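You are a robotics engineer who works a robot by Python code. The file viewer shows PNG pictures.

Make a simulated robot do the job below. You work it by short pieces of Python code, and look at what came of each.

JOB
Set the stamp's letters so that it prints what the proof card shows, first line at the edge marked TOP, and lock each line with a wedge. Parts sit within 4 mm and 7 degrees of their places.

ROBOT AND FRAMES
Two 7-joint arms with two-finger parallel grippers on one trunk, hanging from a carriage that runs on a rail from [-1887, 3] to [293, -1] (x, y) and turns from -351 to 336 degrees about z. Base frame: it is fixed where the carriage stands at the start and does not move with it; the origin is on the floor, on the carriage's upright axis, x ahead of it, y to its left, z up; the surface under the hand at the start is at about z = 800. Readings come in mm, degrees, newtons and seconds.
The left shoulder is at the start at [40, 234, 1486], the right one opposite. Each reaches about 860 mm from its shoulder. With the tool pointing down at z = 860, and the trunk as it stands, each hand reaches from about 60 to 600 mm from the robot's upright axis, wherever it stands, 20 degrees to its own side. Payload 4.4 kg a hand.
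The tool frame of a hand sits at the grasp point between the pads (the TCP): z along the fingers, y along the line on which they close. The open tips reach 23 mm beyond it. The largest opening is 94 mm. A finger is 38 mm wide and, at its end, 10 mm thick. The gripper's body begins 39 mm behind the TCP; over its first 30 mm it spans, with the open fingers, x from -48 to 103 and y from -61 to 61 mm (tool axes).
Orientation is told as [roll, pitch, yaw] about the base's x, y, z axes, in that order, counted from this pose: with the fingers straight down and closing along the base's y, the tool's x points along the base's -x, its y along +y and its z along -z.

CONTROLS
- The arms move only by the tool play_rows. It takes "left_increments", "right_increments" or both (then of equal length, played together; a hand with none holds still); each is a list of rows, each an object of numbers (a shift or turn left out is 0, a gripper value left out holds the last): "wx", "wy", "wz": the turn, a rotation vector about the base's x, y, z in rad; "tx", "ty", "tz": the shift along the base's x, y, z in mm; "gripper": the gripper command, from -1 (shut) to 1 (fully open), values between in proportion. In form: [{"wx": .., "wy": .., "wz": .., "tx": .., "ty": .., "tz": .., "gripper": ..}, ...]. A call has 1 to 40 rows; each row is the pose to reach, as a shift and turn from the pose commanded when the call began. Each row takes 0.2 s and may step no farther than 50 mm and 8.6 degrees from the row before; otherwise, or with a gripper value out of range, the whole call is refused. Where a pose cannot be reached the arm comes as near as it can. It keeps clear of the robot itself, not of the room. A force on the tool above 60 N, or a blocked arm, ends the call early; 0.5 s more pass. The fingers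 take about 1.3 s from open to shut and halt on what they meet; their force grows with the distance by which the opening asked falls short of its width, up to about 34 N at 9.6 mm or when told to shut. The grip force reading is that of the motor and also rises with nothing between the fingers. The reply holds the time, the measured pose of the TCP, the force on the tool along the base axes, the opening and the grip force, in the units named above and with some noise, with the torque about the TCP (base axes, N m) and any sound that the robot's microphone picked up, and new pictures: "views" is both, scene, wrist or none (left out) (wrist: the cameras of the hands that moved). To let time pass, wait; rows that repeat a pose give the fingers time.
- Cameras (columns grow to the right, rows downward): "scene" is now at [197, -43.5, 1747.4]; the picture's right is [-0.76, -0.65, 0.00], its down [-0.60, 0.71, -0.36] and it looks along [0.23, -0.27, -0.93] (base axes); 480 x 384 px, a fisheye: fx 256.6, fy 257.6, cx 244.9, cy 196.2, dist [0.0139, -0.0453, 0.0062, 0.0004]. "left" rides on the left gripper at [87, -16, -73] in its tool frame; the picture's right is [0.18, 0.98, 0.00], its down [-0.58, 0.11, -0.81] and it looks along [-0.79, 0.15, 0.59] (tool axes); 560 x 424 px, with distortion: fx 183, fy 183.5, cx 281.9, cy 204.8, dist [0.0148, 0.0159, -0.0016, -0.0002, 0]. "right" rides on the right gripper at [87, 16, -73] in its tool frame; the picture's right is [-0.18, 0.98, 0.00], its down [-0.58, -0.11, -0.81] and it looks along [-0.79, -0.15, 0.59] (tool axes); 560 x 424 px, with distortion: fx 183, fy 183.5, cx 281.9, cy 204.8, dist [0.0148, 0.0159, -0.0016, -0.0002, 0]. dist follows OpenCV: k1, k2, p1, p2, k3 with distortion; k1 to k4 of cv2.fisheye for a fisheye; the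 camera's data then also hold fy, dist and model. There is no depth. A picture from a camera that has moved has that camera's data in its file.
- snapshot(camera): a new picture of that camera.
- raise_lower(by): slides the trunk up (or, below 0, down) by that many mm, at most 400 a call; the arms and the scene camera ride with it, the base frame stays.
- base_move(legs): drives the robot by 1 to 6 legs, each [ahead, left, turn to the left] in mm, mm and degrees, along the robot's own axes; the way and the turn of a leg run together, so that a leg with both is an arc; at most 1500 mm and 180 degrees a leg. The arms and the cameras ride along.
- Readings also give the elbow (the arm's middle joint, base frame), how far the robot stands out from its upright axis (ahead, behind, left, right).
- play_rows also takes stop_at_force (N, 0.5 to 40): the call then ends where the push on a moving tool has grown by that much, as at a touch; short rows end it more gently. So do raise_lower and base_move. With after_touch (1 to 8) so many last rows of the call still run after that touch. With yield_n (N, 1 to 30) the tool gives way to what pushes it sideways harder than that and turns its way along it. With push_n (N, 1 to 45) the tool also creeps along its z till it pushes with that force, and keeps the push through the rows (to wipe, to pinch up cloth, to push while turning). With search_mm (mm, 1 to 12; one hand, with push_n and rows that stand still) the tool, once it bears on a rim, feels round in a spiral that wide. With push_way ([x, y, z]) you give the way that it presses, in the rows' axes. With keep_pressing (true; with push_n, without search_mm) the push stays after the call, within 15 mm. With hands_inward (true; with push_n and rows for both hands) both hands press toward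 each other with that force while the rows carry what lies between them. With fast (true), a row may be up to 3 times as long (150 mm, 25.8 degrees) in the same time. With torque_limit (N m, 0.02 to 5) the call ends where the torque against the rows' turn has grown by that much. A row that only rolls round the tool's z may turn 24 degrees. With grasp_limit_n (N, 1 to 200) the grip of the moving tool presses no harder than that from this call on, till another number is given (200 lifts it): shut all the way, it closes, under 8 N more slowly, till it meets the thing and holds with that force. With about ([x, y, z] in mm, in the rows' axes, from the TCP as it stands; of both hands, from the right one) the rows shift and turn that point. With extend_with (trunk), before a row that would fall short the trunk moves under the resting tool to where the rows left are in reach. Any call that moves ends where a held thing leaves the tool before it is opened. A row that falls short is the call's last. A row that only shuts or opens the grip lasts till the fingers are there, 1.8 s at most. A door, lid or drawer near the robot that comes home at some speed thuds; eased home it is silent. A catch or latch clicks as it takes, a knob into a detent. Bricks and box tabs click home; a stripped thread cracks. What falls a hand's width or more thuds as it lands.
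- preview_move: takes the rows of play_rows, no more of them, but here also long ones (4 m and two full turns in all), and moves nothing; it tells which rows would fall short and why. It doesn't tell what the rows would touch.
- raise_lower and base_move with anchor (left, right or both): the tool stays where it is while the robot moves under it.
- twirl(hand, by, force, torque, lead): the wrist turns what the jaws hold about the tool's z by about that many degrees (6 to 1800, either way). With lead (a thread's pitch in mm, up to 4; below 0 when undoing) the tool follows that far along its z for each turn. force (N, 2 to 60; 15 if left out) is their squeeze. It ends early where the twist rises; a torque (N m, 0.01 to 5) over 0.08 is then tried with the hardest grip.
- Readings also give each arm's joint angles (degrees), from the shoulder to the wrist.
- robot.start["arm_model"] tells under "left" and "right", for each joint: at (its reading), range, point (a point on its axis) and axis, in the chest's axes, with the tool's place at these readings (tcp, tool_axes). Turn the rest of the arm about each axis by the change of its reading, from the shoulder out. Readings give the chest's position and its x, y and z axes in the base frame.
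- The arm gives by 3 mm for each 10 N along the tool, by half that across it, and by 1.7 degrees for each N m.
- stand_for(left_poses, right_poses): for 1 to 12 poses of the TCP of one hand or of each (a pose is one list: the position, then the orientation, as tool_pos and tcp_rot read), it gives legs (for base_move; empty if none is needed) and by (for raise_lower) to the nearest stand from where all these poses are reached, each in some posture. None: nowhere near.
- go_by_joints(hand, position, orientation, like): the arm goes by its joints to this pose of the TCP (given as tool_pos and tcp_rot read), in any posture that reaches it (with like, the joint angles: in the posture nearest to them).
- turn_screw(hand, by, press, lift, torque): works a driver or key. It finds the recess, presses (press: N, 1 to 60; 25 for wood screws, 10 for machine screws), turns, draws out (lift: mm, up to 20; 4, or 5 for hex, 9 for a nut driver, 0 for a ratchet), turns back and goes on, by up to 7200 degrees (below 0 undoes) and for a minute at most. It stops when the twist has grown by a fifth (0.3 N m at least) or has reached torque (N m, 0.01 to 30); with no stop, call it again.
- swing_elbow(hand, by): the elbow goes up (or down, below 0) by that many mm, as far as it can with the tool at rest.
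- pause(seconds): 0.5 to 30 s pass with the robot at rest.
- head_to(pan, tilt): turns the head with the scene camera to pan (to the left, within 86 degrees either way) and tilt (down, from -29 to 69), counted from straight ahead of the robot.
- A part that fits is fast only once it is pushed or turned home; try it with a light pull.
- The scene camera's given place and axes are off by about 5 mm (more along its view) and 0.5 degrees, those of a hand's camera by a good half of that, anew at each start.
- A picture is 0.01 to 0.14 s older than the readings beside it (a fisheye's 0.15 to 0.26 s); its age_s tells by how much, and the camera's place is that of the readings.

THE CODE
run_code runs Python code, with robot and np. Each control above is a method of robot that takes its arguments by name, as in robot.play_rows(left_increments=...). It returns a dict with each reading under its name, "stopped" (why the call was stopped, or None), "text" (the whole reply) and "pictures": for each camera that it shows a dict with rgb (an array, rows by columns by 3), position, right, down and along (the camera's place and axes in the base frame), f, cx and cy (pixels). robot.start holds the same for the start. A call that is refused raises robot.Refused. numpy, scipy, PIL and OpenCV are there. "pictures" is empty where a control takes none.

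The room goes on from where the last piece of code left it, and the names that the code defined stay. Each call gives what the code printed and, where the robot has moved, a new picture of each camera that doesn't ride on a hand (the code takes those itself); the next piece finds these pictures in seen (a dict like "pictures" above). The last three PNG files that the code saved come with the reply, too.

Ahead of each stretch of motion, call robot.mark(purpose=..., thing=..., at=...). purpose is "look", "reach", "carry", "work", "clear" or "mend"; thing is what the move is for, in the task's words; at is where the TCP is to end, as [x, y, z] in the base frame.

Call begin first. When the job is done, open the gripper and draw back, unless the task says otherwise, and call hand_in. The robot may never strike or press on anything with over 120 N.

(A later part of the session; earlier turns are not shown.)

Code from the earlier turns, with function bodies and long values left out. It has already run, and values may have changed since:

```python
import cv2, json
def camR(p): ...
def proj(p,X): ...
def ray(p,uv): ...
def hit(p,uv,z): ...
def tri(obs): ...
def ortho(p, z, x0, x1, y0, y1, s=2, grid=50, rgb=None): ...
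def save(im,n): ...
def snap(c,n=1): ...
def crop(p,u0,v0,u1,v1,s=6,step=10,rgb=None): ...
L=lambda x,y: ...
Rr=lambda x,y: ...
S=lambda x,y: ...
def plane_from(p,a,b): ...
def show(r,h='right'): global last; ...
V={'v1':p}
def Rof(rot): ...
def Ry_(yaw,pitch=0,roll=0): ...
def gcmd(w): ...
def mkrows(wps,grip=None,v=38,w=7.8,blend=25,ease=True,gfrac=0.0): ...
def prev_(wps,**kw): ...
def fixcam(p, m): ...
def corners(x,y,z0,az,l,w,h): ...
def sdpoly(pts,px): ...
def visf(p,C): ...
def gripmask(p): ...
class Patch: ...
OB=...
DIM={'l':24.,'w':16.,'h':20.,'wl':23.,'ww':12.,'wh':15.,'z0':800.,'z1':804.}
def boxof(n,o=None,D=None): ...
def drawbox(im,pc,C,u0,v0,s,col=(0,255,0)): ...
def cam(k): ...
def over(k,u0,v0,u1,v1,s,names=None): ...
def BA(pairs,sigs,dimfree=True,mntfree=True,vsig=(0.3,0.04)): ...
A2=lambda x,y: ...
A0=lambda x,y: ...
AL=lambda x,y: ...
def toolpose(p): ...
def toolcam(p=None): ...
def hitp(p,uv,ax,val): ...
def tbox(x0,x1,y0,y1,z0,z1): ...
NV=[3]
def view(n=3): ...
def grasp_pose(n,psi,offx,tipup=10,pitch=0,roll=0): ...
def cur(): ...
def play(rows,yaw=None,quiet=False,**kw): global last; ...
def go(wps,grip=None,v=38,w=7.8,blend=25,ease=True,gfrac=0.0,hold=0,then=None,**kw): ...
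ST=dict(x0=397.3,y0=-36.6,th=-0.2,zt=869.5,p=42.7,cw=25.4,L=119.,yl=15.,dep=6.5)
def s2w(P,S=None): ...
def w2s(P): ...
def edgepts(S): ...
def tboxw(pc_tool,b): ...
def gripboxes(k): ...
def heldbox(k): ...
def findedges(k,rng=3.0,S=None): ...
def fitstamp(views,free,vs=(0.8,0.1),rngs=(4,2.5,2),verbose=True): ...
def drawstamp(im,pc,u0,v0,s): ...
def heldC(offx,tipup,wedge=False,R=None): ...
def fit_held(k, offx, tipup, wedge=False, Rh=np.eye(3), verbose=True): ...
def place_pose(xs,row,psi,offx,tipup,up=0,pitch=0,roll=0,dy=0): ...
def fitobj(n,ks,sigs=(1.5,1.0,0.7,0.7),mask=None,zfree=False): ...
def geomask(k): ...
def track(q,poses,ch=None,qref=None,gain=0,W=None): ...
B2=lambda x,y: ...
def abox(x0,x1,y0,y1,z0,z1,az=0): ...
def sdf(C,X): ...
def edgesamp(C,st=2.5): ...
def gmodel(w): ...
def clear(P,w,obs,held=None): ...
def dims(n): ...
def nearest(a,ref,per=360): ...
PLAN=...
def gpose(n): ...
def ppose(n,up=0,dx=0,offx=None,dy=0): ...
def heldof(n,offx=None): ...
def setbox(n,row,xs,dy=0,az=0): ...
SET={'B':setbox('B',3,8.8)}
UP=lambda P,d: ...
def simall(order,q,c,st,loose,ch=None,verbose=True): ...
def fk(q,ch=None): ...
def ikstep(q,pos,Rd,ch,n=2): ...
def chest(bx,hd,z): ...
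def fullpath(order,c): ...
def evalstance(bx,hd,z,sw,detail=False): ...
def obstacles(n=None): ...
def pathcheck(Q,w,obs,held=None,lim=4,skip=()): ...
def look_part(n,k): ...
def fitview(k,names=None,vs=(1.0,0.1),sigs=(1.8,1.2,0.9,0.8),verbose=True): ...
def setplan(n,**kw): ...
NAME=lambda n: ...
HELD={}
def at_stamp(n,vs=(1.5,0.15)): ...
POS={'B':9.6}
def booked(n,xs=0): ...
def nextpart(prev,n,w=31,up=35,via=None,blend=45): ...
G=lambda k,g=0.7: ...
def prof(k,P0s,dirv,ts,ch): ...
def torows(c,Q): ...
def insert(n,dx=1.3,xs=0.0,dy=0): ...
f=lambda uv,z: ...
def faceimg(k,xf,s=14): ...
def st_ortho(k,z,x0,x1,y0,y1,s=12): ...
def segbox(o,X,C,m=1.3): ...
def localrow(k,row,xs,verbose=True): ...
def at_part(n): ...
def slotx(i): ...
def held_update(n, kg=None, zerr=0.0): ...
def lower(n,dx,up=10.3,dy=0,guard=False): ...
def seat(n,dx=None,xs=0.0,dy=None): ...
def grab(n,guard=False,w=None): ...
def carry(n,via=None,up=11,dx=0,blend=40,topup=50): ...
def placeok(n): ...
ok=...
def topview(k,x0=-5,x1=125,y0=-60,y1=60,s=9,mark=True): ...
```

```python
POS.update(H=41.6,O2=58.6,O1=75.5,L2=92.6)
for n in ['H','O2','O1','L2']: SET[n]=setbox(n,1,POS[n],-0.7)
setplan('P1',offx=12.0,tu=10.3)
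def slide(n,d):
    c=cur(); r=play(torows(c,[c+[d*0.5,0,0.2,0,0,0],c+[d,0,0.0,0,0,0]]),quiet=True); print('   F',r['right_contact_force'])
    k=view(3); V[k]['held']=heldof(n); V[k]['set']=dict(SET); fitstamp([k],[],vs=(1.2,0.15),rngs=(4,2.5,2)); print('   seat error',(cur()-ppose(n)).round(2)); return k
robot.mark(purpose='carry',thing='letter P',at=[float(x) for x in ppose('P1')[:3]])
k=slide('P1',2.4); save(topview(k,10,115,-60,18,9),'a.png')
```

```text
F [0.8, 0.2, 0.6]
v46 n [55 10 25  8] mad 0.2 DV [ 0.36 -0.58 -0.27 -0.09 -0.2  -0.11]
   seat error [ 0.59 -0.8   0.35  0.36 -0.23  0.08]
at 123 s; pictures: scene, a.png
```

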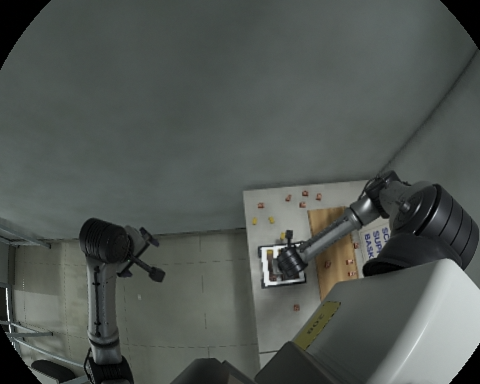

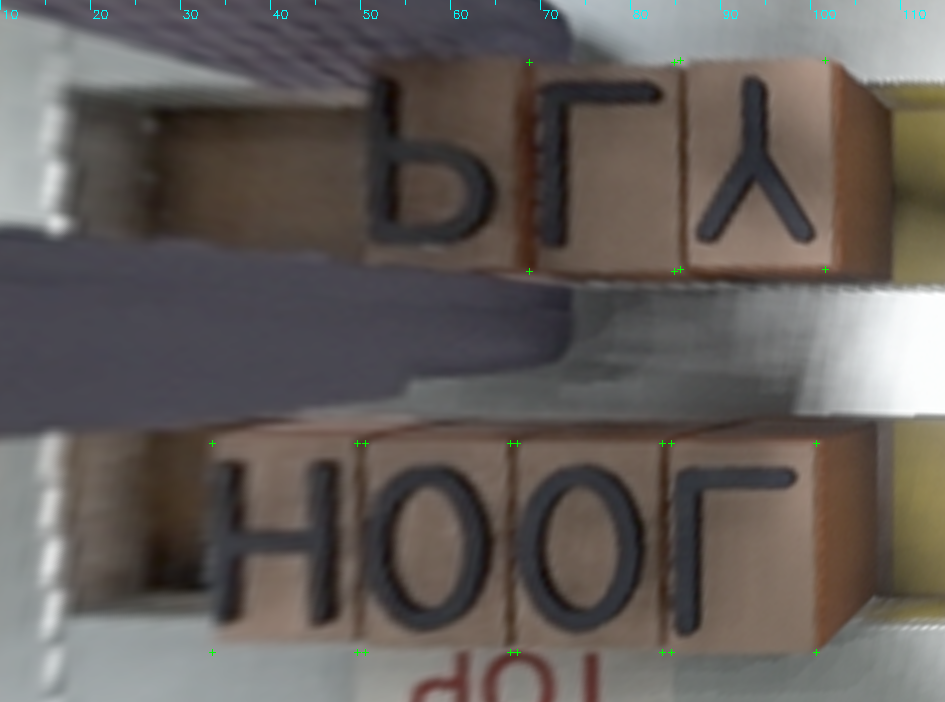

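```python
setplan('P1',offx=13.17,tu=9.22)
POS.update(Y=94.3,L1=77.7); SET['Y']=setbox('Y',2,94.3,-0.2); SET['L1']=setbox('L1',2,77.7,-0.6)
def nextpart(prev,n,w=36,up=35,via=None,blend=45,down=None):
    booked(prev); c=cur(); g=gpose(n); pre=UP(g,up)
    down=float(np.clip(c[2]-ppose(prev)[2],0,1.6)) if down is None else down
    if via is None:
        d=np.hypot(max(380-g[0],0,g[0]-535),max(-117-g[1],0,g[1]-46)); f=np.clip((d-60)/np.linalg.norm(pre[:2]-c[:2]),0,0.55)
        top=max(c[2]+32,922)
        via=[np.r_[g[:2]+f*(c[:2]-g[:2]),top,g[3:]+max(f,0.12)*(c[3:]-g[3:])]]
    r1,Q1=mkrows([UP(c,7),UP(c,17)],v=10,ease=False,blend=0.1)
    c1=UP(c,17); _cur=globals()['cur']; globals()['cur']=lambda:c1
    try: _,Q2=mkrows([UP(c,34)]+via+[pre],blend=blend)
    finally: globals()['cur']=_cur
    Q=np.r_[Q1,Q2]
    pathcheck(Q,31,obstacles(),lim=1.0,skip=[(f,t) for f in ('f+0','f-0') for t in [prev,'frame']])
    rows=([dict(tz=-down)] if down>0.35 else [])+[dict(tz=-down if down>0.35 else 0.0,gripper=gcmd(30))]
    for i,r_ in enumerate(torows(c,Q)): rows.append(dict(r_,gripper=gcmd(30 if i<4 or abs(w-30)<3 else w)))
    robot.mark(purpose='reach',thing=NAME(n),at=[float(x) for x in g[:3]])
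    r=play(rows,Q[-1][3]); return at_part(n)
print(gpose('P2'),clear(gpose('P2'),36,obstacles('P2'))[:3])
k=nextpart('P1','P2',via=[np.r_[610,-115,925,40,0,0]])
```

```text
[ 706.04039523 -162.17988413  832.24287956   -8.27461709    0.            0.        ] [(np.float64(8.2), 'f-0', 'S2'), (np.float64(10.2), 'f+0', 'table'), (np.float64(10.2), 'f-0', 'table')]
   booked P1 61.06 slot 59.39999999999999 dy -0.75
   path: rows 28 clear (np.float64(4.3), 'f-0', 'L1', [447.0, -37.0, 899.0, 180.0, -0.0, 0.0]) elbow ymin -375 xmax 571 j4 margin 33
t 129.5 stop None | pos [705.4, -159.9, 865.0] rot [0.3, 0.1, -8.3] F [0.0, -0.4, 0.3] w 36.0 g 0.0
   q [-16.9, 32.1, -4.7, 77.5, 34.1, -60.0, 49.3] elbow [491.9, -325.7, 1209.0] out [496.0, 99.0, 406.0, 517.0] []
v47 DV [-0.04  0.08 -1.17  0.05  0.1  -0.06] {'E': [1.6, 0.7, 0.5], 'P2': [0.2, -0.3, -0.8], 'S2': [-0.1, -0.1, 1.2], 'C': [-0.2, -0.6, -0.2]}
   raw z 866.25 cur [ 705.34 -160.71  866.92   -8.27    0.16    0.3 ] grasp [ 706.26 -162.64  832.24   -9.09    0.      0.  ] 
   clear [(8.5, 'f-0', 'S2'), (10.2, 'f+0', 'table'), (10.2, 'f-0', 'table')]
at 129 s; pictures: scene, a.png
```

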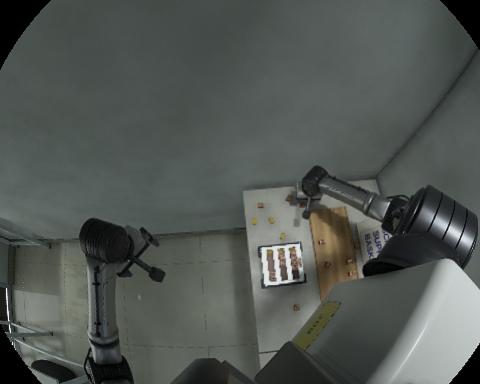

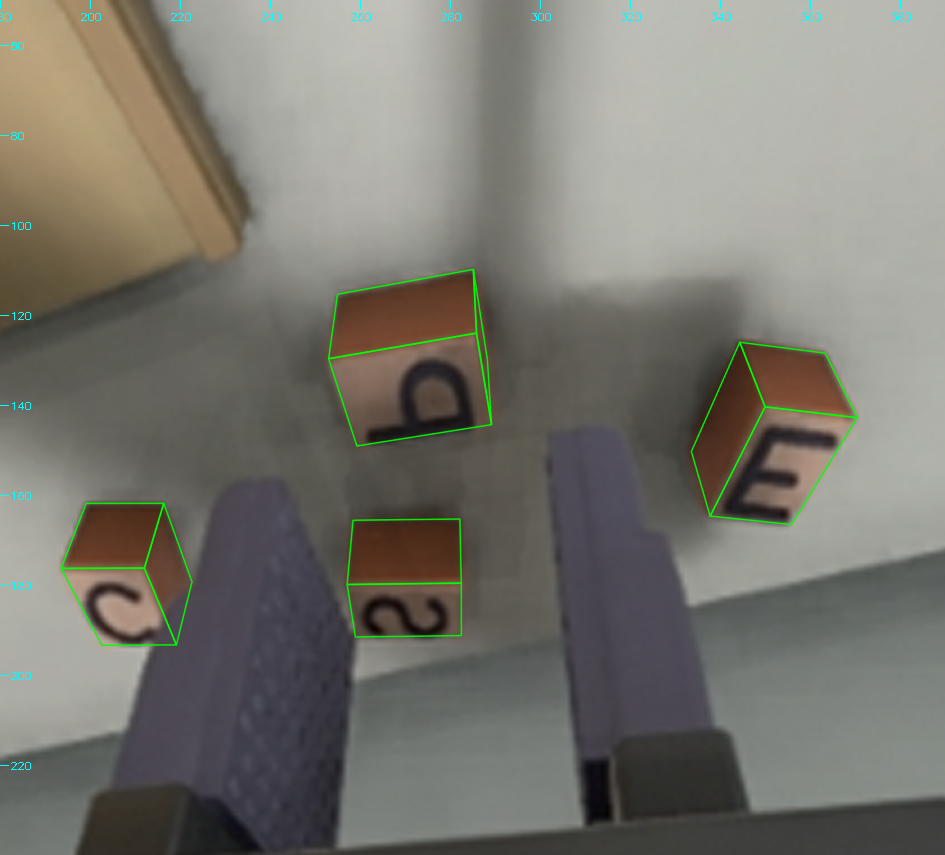

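```python
ok=False
if grab('P2'):
    k=carry('P2',dx=-3.2)
    if placeok('P2'): ok=seat('P2',xs=1.6)
print(ok); save(topview('v%d'%(NV[0]-1),0,115,-60,18,8),'a.png')
```

```text
grasped w 22.9 g 20.4 at [ 2.91 -0.51 -0.68  0.19  0.04 -0.05] ze -0.7
   in hand offx 13.83 (plan 13.20) tu 9.80
   path: rows 31 clear (np.float64(3.9), 'held', 'frame', [424.0, -36.0, 906.0, 180.0, 0.0, 0.0]) elbow ymin -379 xmax 560 j4 margin 30
t 138.0 stop None | pos [422.7, -35.7, 903.0] rot [0.0, -0.1, 179.9] F [-0.3, 0.3, 0.4] w 22.9 g 20.7
   q [-1.4, 39.6, -73.4, 106.0, 10.1, -67.7, -62.4] elbow [553.2, -292.9, 1218.1] out [495.0, 94.0, 406.0, 525.0] []
v49 n [47 13  0  8] mad 0.23 DV [ 0.3   0.02 -0.4  -0.02 -0.13 -0.11]
held {'bot': [-0.06, 0.22], 'top': [-0.08, 0.4], 'left': [-0.04, 0.38]}
   cur [422.55 -36.39 904.8  179.8   -0.05   0.1 ] place [427.4  -36.01 894.87 179.89   0.     0.  ]
   NOTE ["stopped in row 8 (right hand): the force on the tool changed by as much as was asked; the commanded pose now lies on the row's line, as far along as the tool got"]
   rows 8 F [-0.3, -0.1, 0.3] w 22.9
v50 n [51 13  0  8] mad 0.18 DV [ 0.05 -0.17  0.62 -0.05 -0.17 -0.06]
   seat error [ 0.68 -0.66  0.65 -0.16 -0.07 -0.08]
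True
at 140 s; pictures: scene, b.png, c.png, a.png
```

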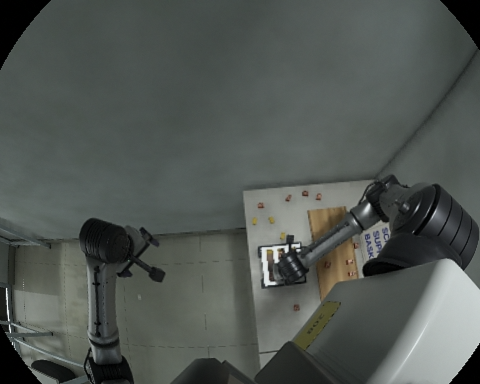

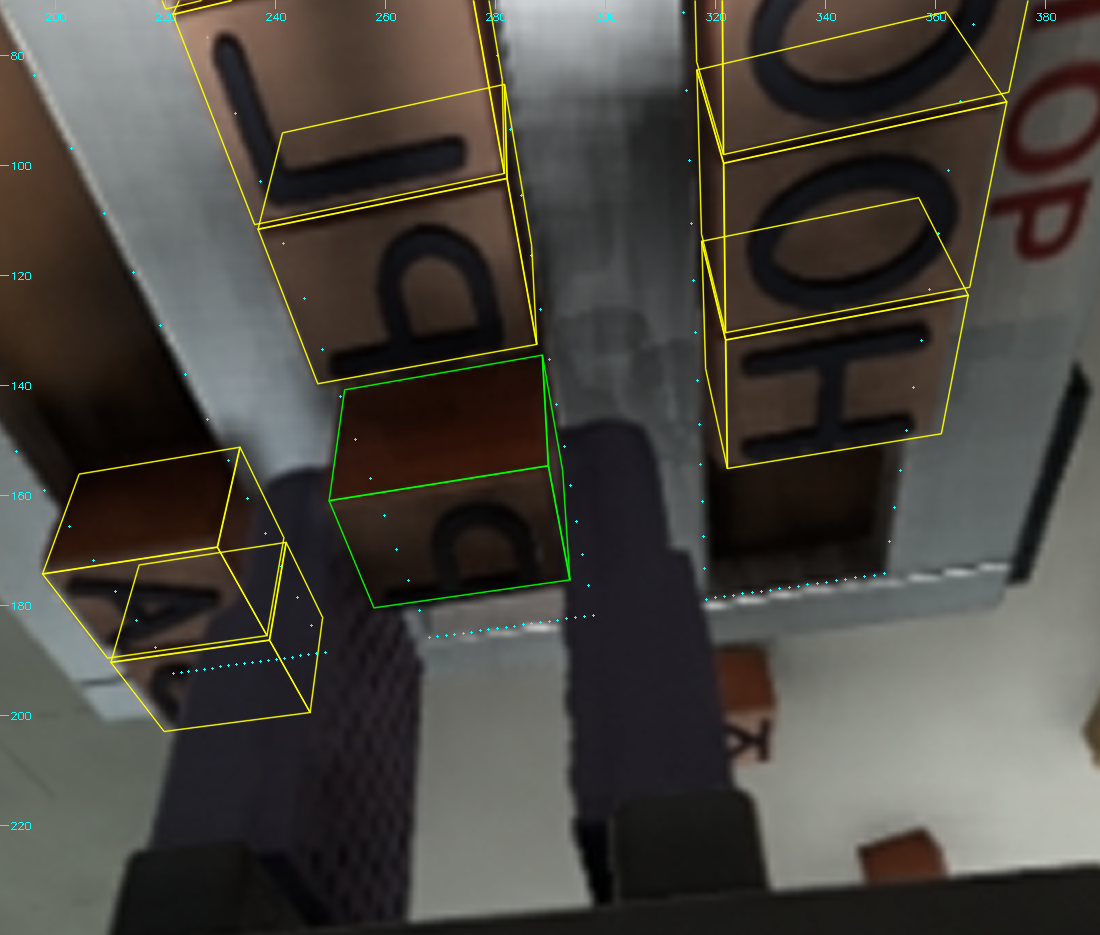

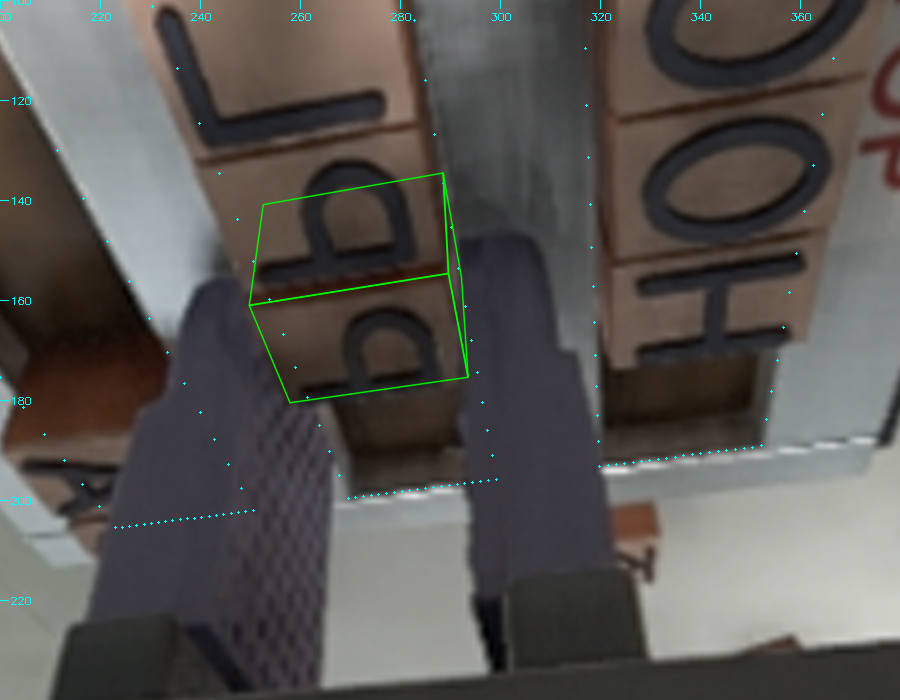

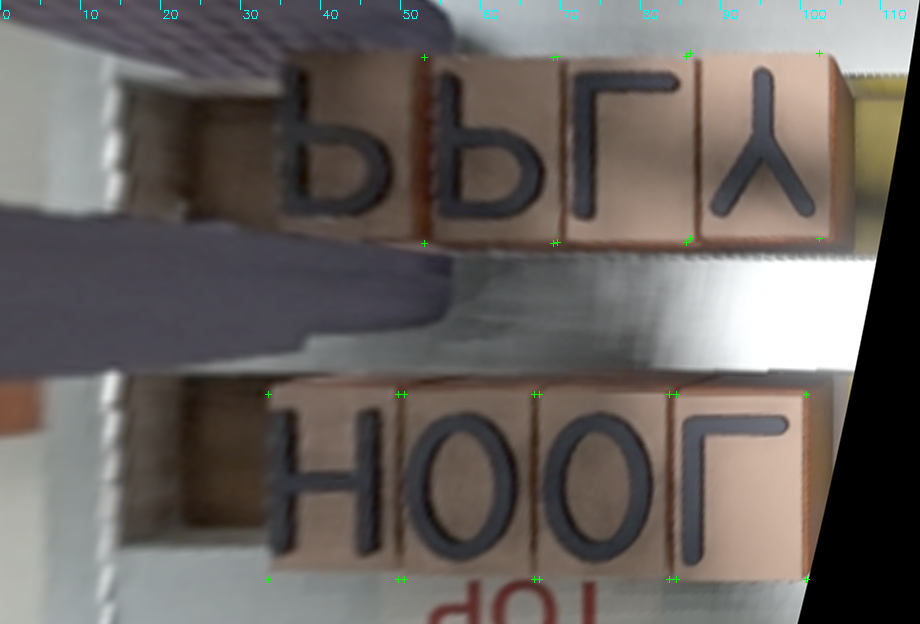

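```python
POS.update(Y=95.3,L1=78.6,P1=61.8)
for n,dy in (('Y',-0.2),('L1',-0.6),('P1',-0.7)): SET[n]=setbox(n,2,POS[n],dy)
for n in PLAN:
    if n not in SET and n!='P2' and n[0]!='W': setplan(n,tu=max(PLAN[n][5],11.6))
k=nextpart('P2','U',down=0)
```

```text
booked P2 44.75 slot 42.5 dy -0.66
   path: rows 18 clear (np.float64(4.9), 'f+0', 'P1', [430.0, -37.0, 898.0, 180.0, -0.0, -0.0]) elbow ymin -434 xmax 560 j1 margin 24
t 144.8 stop None | pos [432.9, -228.5, 876.4] rot [0.3, -0.1, 70.1] F [-0.2, -0.2, 0.3] w 36.1 g 0.0
   q [-41.5, 42.8, -34.3, 100.9, 4.2, -44.1, 23.8] elbow [445.1, -434.3, 1295.0] out [495.0, 211.0, 406.0, 560.0] []
v51 DV [ 0.3   0.12  0.34  0.08 -0.07 -0.06] {'U': [-0.2, -0.7, 1.0], 'K': [0.1, 0.4, -0.2]}
   raw z 878.3 cur [ 432.69 -228.44  878.07   70.13    0.04    0.23] grasp [ 432.57 -229.81  844.11   71.      0.      0.  ] 
   clear [(11.6, 'f+0', 'tray'), (11.6, 'f-0', 'tray'), (22.1, 'f+0', 'table')]
at 145 s; pictures: scene, a.png
```

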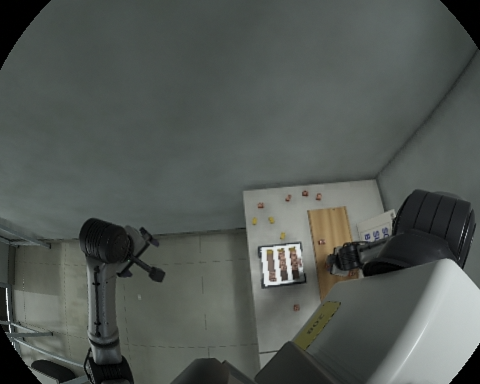

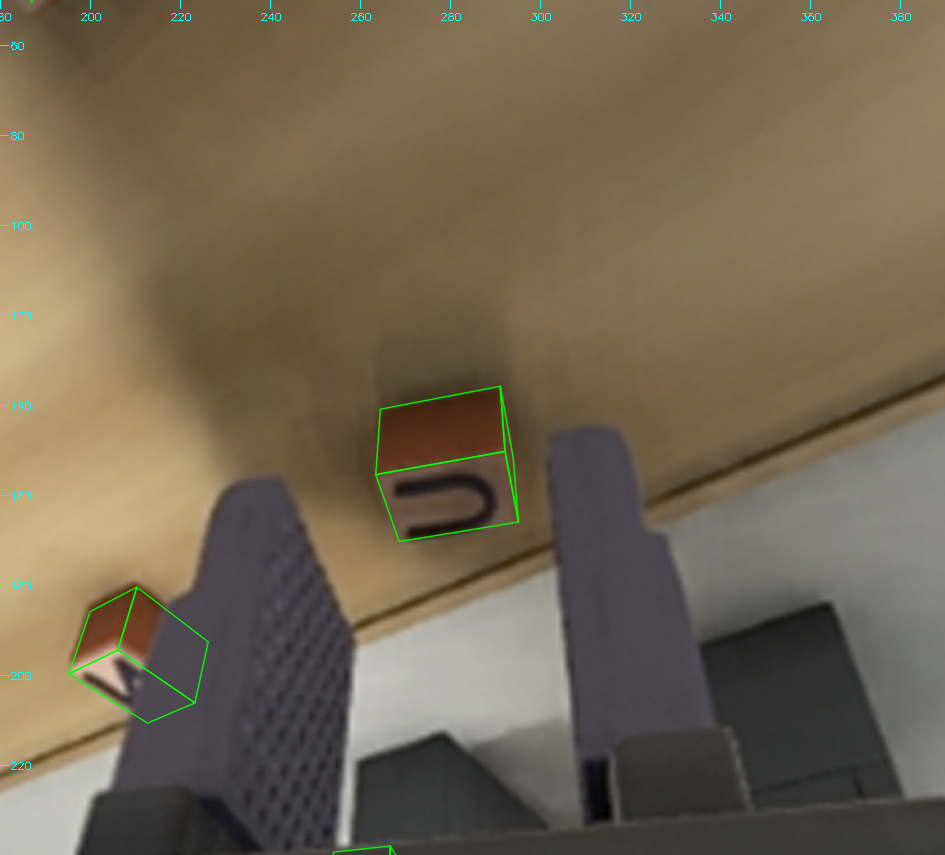

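```python
if grab('U'):
    k=carry('U',dx=-3.5); localrow(k,2,25); save(topview(k,-20,115,-60,60,8),'a.png')
```

```text
grasped w 22.9 g 20.9 at [ 0.54 -1.12  0.31 -0.16 -0.14 -0.03] ze 0.11
   in hand offx -12.42 (plan -11.90) tu 11.71
   path: rows 16 clear (np.float64(3.9), 'held', 'frame', [408.0, -34.0, 908.0, -0.0, 0.0, 0.0]) elbow ymin -434 xmax 442 j1 margin 21
t 150.1 stop None | pos [407.6, -32.0, 905.3] rot [-0.4, 0.4, 0.1] F [0.3, -0.1, 0.6] w 23.0 g 20.4
   q [-36.0, 6.4, -17.9, 106.4, -5.5, -70.8, 64.2] elbow [282.5, -298.8, 1207.1] out [495.0, 231.0, 406.0, 329.0] []
v53 n [25 18  0  2] mad 0.16 DV [ 0.96 -0.38 -1.38 -0.05  0.09 -0.05]
held {'bot': [1.8, 0.06], 'top': [0.33, 0.19], 'left': [0.43, 0.26]}
   cur [405.53 -31.88 907.81   0.22   0.31  -0.23] place [411.91 -34.68 896.78  -0.11   0.     0.  ]
   local edges {-1: [nan, 0.0, 0.0], 1: [nan, 0.0, 0.0]} centre nan width nan
at 150 s; pictures: scene, b.png, a.png
```

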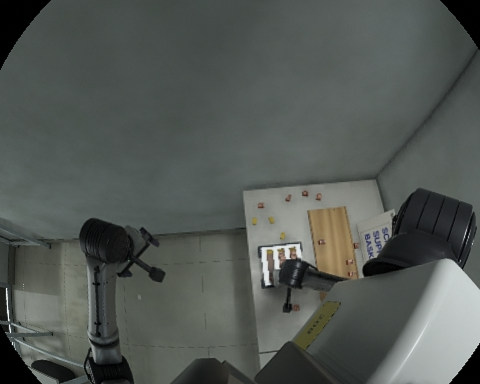

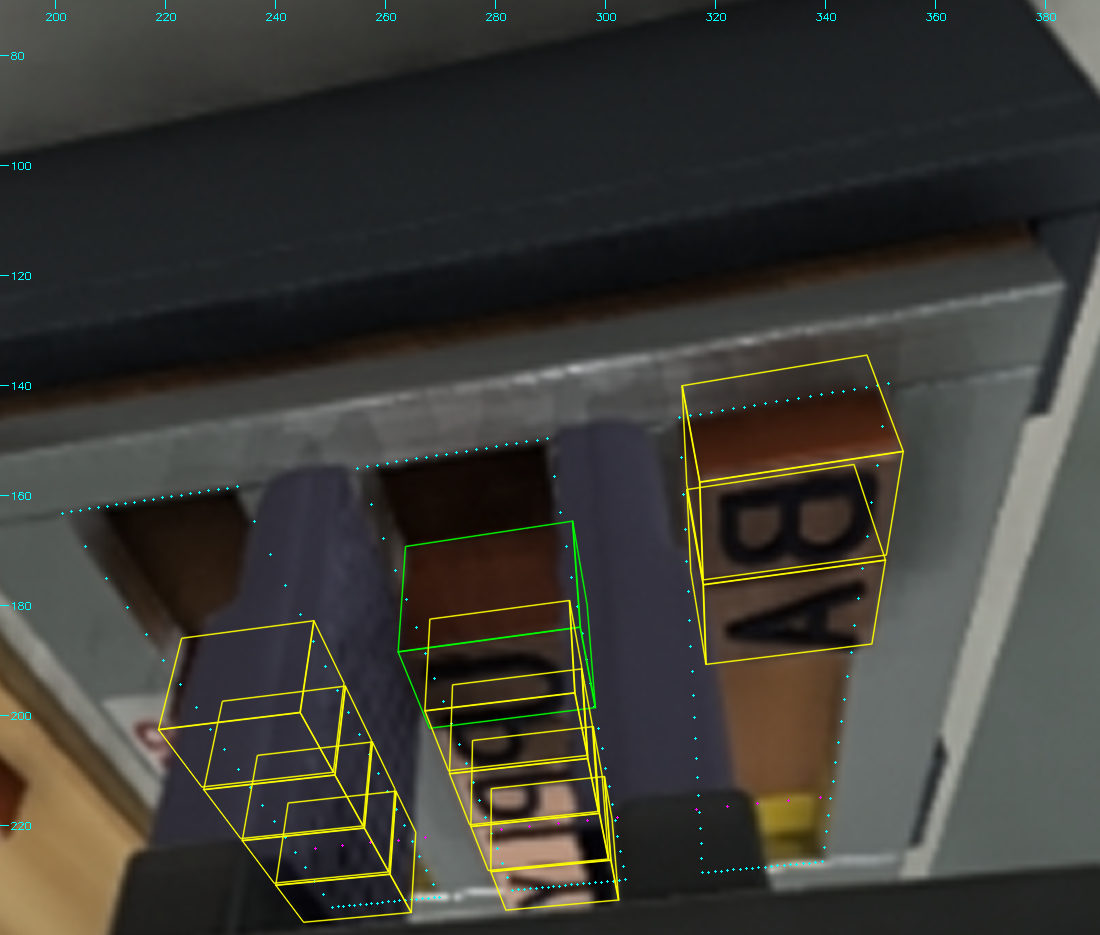

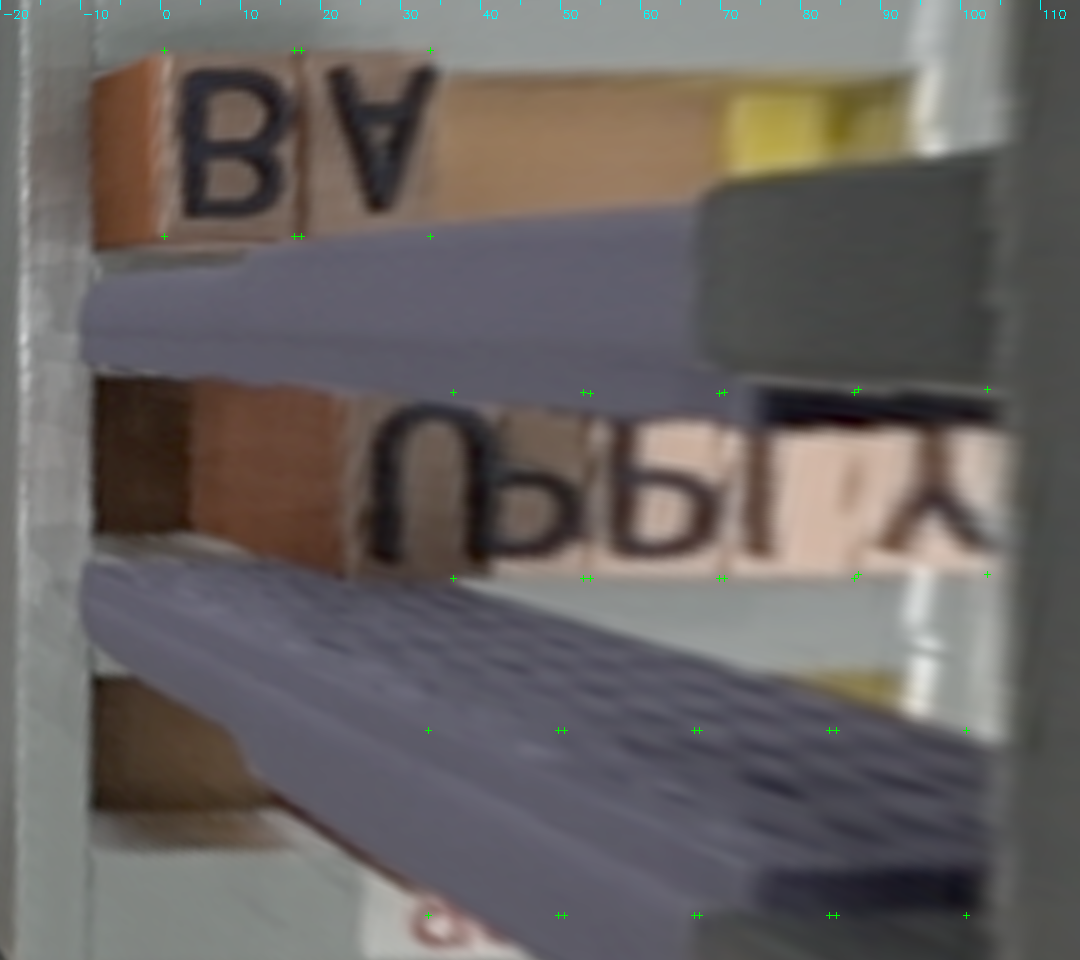

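```python
setplan('U',offx=PLAN['U'][4]+0.2)
ok=seat('U',xs=1.8,dx=-5.5,dy=0.0); print(ok); save(topview('v%d'%(NV[0]-1),-20,115,-30,60,8),'a.png')
```

```text
NOTE ["stopped in row 8 (right hand): the force on the tool changed by as much as was asked; the commanded pose now lies on the row's line, as far along as the tool got"]
   rows 8 F [-0.2, -0.1, 1.2] w 23.0
v54 n [24 17  0  4] mad 0.07 DV [ 1.03 -0.99 -2.33 -0.07  0.11  0.02]
   seat error [ 0.42 -0.64  0.1  -0.16 -0.26  0.32]
True
at 152 s; pictures: scene, c.png, a.png
```

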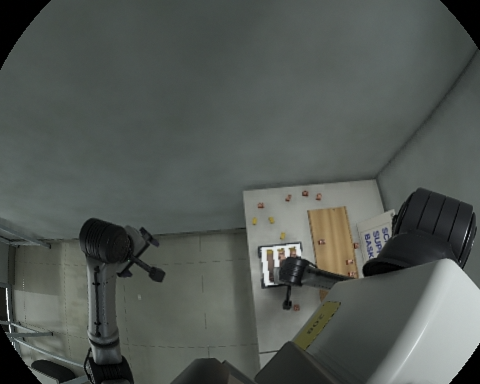

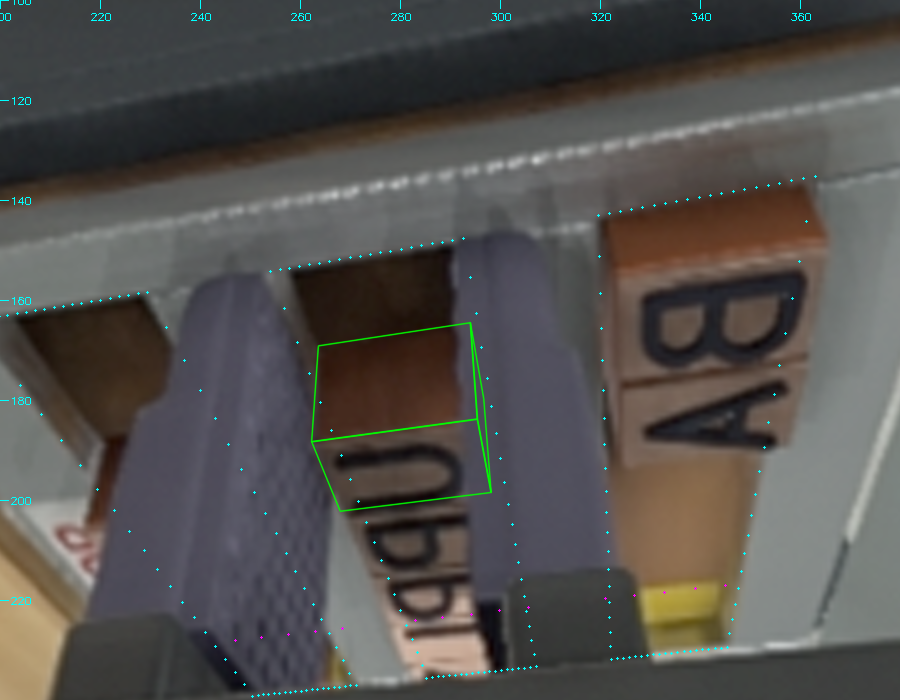

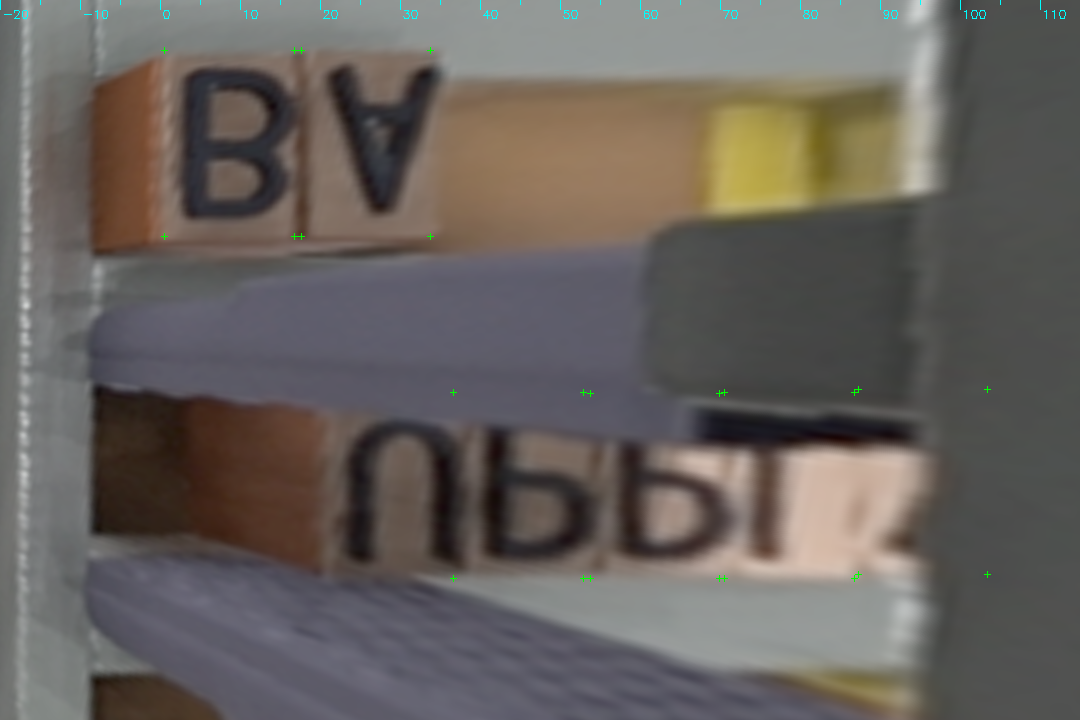

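```python
POS.update(Y=96.2,L1=79.5,P1=62.7,P2=45.9)
for n,dy in (('Y',-0.2),('L1',-0.6),('P1',-0.7),('P2',-0.6)): SET[n]=setbox(n,2,POS[n],dy)
print(gpose('S2'),clear(gpose('S2'),34,obstacles('S2'))[:3])
k=nextpart('U','S2',w=35,down=0,via=[np.r_[590,-110,925,-12,0,0]])
```

```text
[ 729.26188496 -176.91544666  833.34287956  -18.77420717    0.            0.        ] [(np.float64(5.3), 'wrist', 'wallx'), (np.float64(11.3), 'f+0', 'table'), (np.float64(11.3), 'f-0', 'table')]
   booked U 27.92 slot 25.599999999999998 dy -0.55
   path: rows 13 clear (np.float64(5.1), 'f-0', 'H', [414.0, -35.0, 900.0, -0.0, -0.0, 0.0]) elbow ymin -331 xmax 478 j1 margin 29
t 156.2 stop None | pos [729.3, -177.6, 867.3] rot [-0.1, 0.3, -18.7] F [-0.1, -0.1, 0.9] w 35.0 g 0.0
   q [-14.9, 26.2, 7.2, 73.6, 30.7, -64.4, 47.9] elbow [478.9, -301.1, 1194.7] out [495.0, 94.0, 406.0, 541.0] []
v55 DV [ 0.37 -0.09  0.46  0.04 -0.08 -0.05] {'E': [0.4, -0.7, -1.3], 'S2': [0.6, 0.3, 0.1], 'C': [0.7, 0.7, -0.1]}
   raw z 868.12 cur [ 730.92 -177.79  867.71  -18.8     0.39   -0.16] grasp [ 729.9  -176.63  833.34  -18.72    0.      0.  ] 
   clear [(4.7, 'wrist', 'wallx'), (11.3, 'f+0', 'table'), (11.3, 'f-0', 'table')]
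at 156 s; pictures: scene, a.png
```

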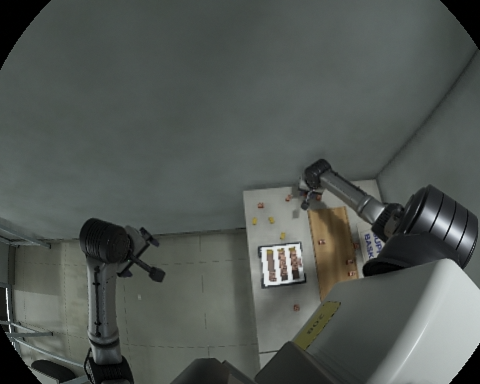

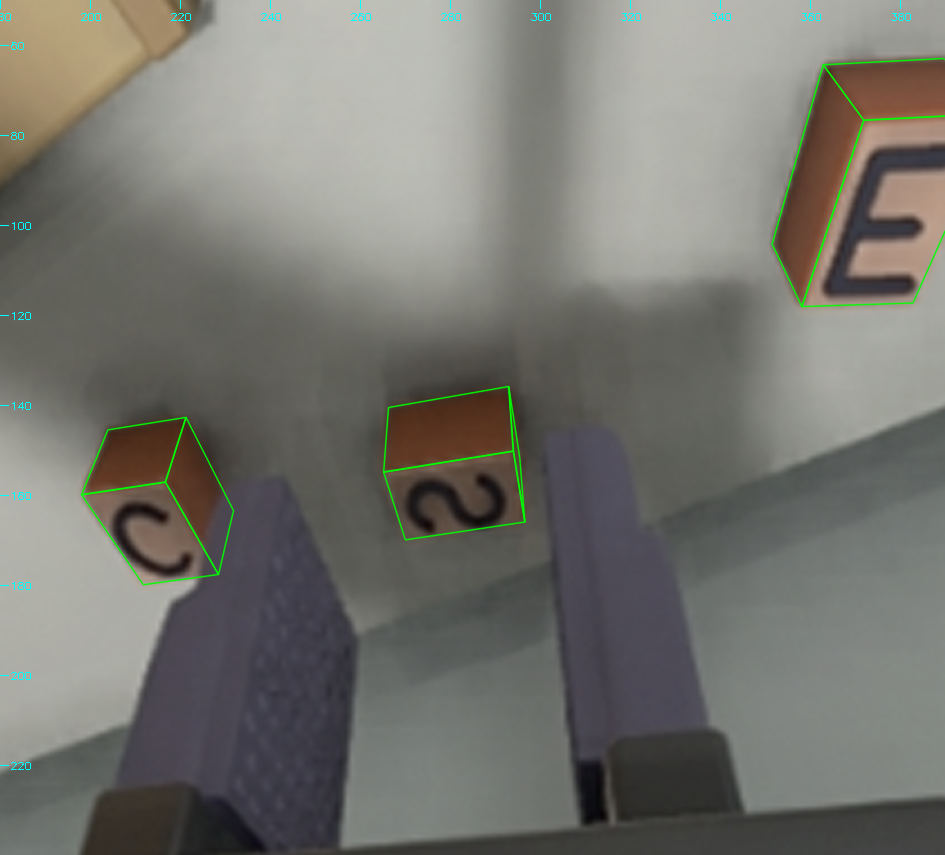

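```python
def glyph(n,k,s=9,dz=1.2):
    o=OB[n]; z=(DIM['z1'] if o[3] else DIM['z0'])+DIM['h']+dz; a=np.radians(o[2]); up=np.array([np.cos(a),np.sin(a),0]); rt=np.array([np.sin(a),-np.cos(a),0])
    X,Y=np.meshgrid(np.arange(-11,11.01,1/s),np.arange(14,-14.01,-1/s)); uv=proj(cam(k),np.array([o[0],o[1],z])+X[...,None]*rt+Y[...,None]*up).astype(np.float32)
    return cv2.remap(G(k,0.7),uv[...,0],uv[...,1],cv2.INTER_CUBIC)
ims=[glyph(*a) for a in [('S2','v55'),('S2','v47'),('S2','v1'),('S1','v2'),('S3','v2'),('E','v47'),('C','v55'),('K','v10')]]
save(np.vstack([np.hstack(ims),np.hstack([i[::-1,::-1] for i in ims])]),'a.png')
```

```text
at 156 s; pictures: a.png
```

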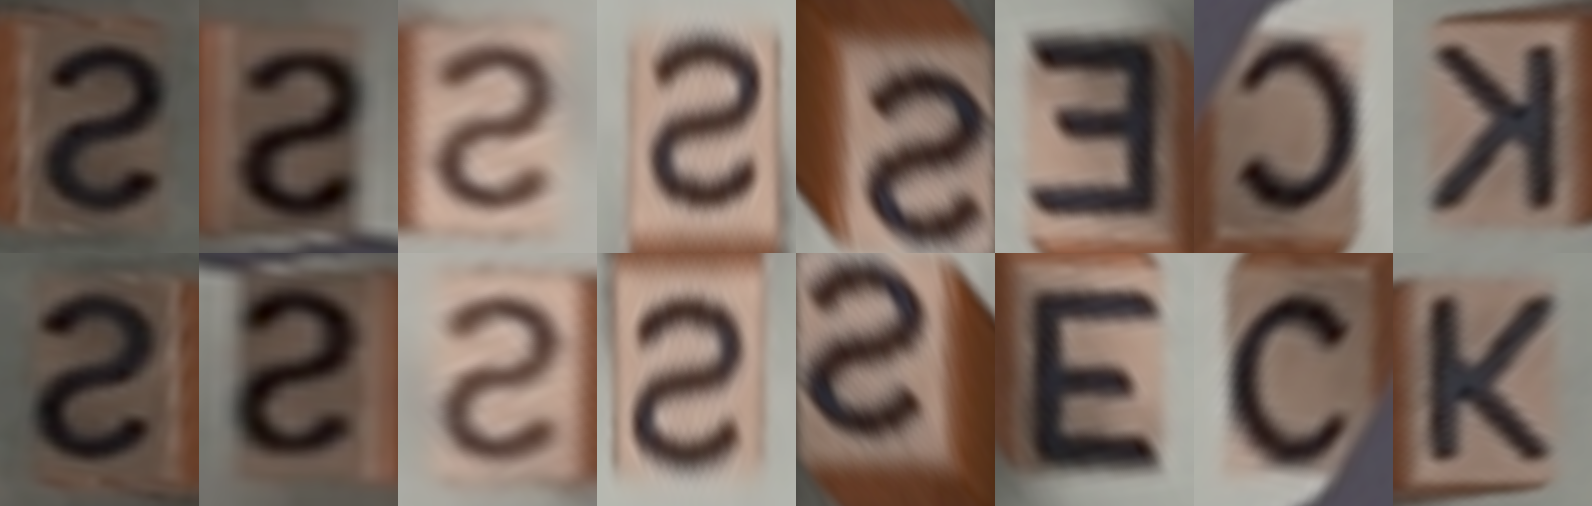

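```python
if grab('S2'):
    k=carry('S2',dx=1.0,up=23); save(topview(k,-20,115,-60,60,7),'a.png')
```

```text
grasped w 23.0 g 20.3 at [-0.94 -2.85  1.67 -0.25 -0.08  0.01] ze 1.04
   in hand offx -13.17 (plan -11.90) tu 12.64
   path: rows 15 clear (np.float64(4.2), 'held', 'U', [395.0, -34.0, 921.0, -0.0, 0.0, 0.0]) elbow ymin -340 xmax 479 j1 margin 26
t 161.6 stop None | pos [396.1, -31.6, 917.1] rot [-0.1, -0.1, 0.2] F [-0.4, -0.4, -0.3] w 23.0 g 20.9
   q [-37.8, 5.8, -18.5, 109.1, -7.3, -71.6, 64.5] elbow [272.2, -304.6, 1213.5] out [495.0, 242.0, 406.0, 325.0] []
v57 n [28 16  1  1] mad 0.18 DV [ 1.14 -0.54 -1.39 -0.07  0.08 -0.05]
held {'bot': [1.9, 0.12], 'top': [0.09, 0.19], 'left': [-0.28, 0.27]}
   cur [395.05 -31.34 920.43   0.25  -0.07  -0.16] place [394.27 -34.64 897.71  -0.11   0.     0.  ]
at 162 s; pictures: scene, b.png, a.png
```

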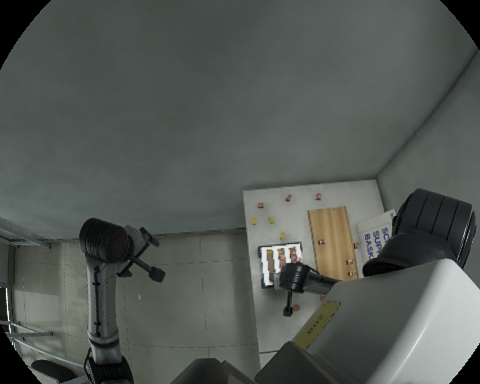

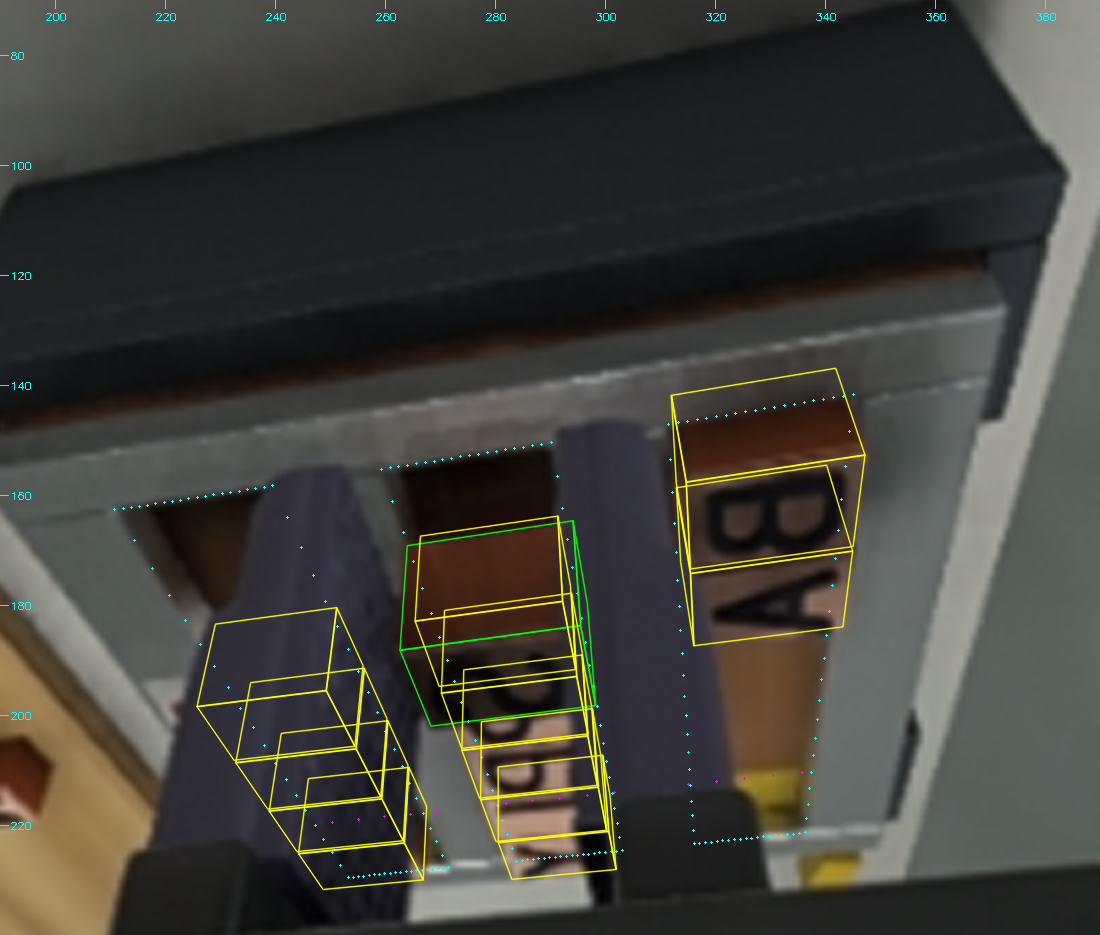

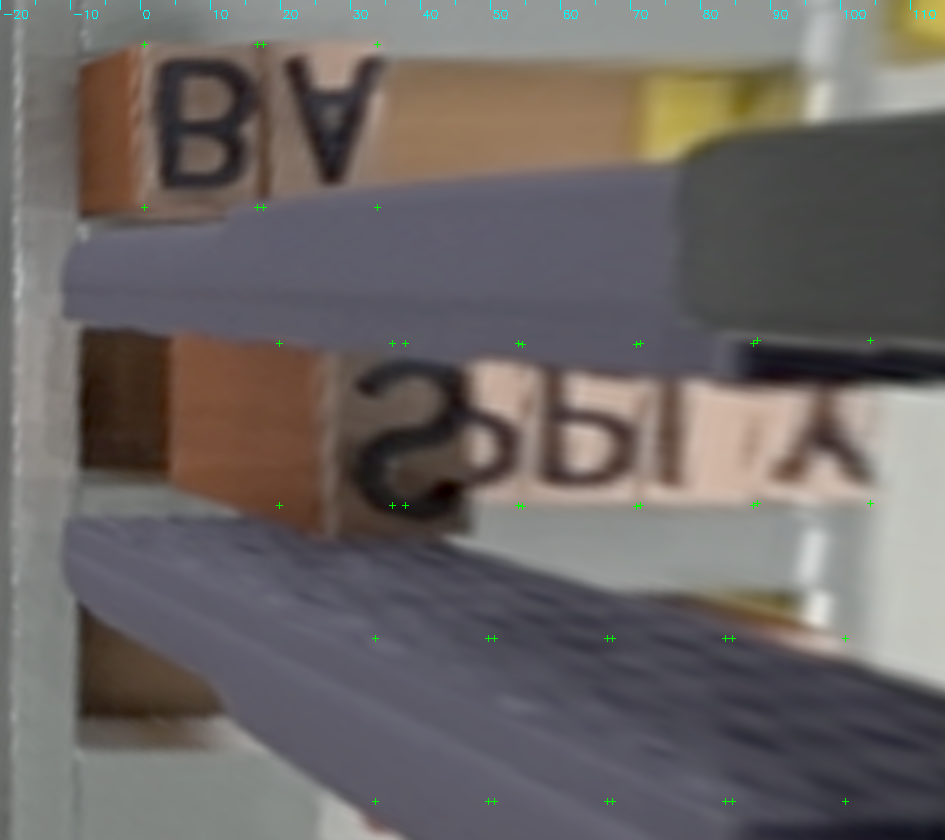

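```python
k=lower('S2',0.4,dy=-0.2,guard=True); e=cur()-ppose('S2'); print(e.round(2))
ok=False
if 8.3<e[2]<13: ok=seat('S2',dx=1.1,xs=0.3,dy=-0.2)
print(ok); save(topview('v%d'%(NV[0]-1),-20,115,-30,60,8),'a.png')
```

```text
v58 n [18  6  0  2] mad 0.12 DV [ 0.92 -1.32 -1.91 -0.02  0.06  0.06]
held {'bot': [1.91, 0.29], 'top': [0.32, 0.19], 'left': [-0.29, 0.27]}
   cur [394.83 -33.75 907.04  -0.2   -0.16  -0.14] place [394.27 -34.64 897.71  -0.11   0.     0.  ]
[ 0.57  0.9   9.33 -0.09 -0.16 -0.14]
   rows 8 F [0.0, 0.3, -0.1] w 23.0
v59 n [11  2  0  0] mad 0.03 DV [ 1.33 -0.93 -0.23  0.03  0.07  0.02]
   seat error [ 0.28 -0.39 -0.9  -0.18 -0.08 -0.03]
True
at 164 s; pictures: scene, b.png, c.png, a.png
```

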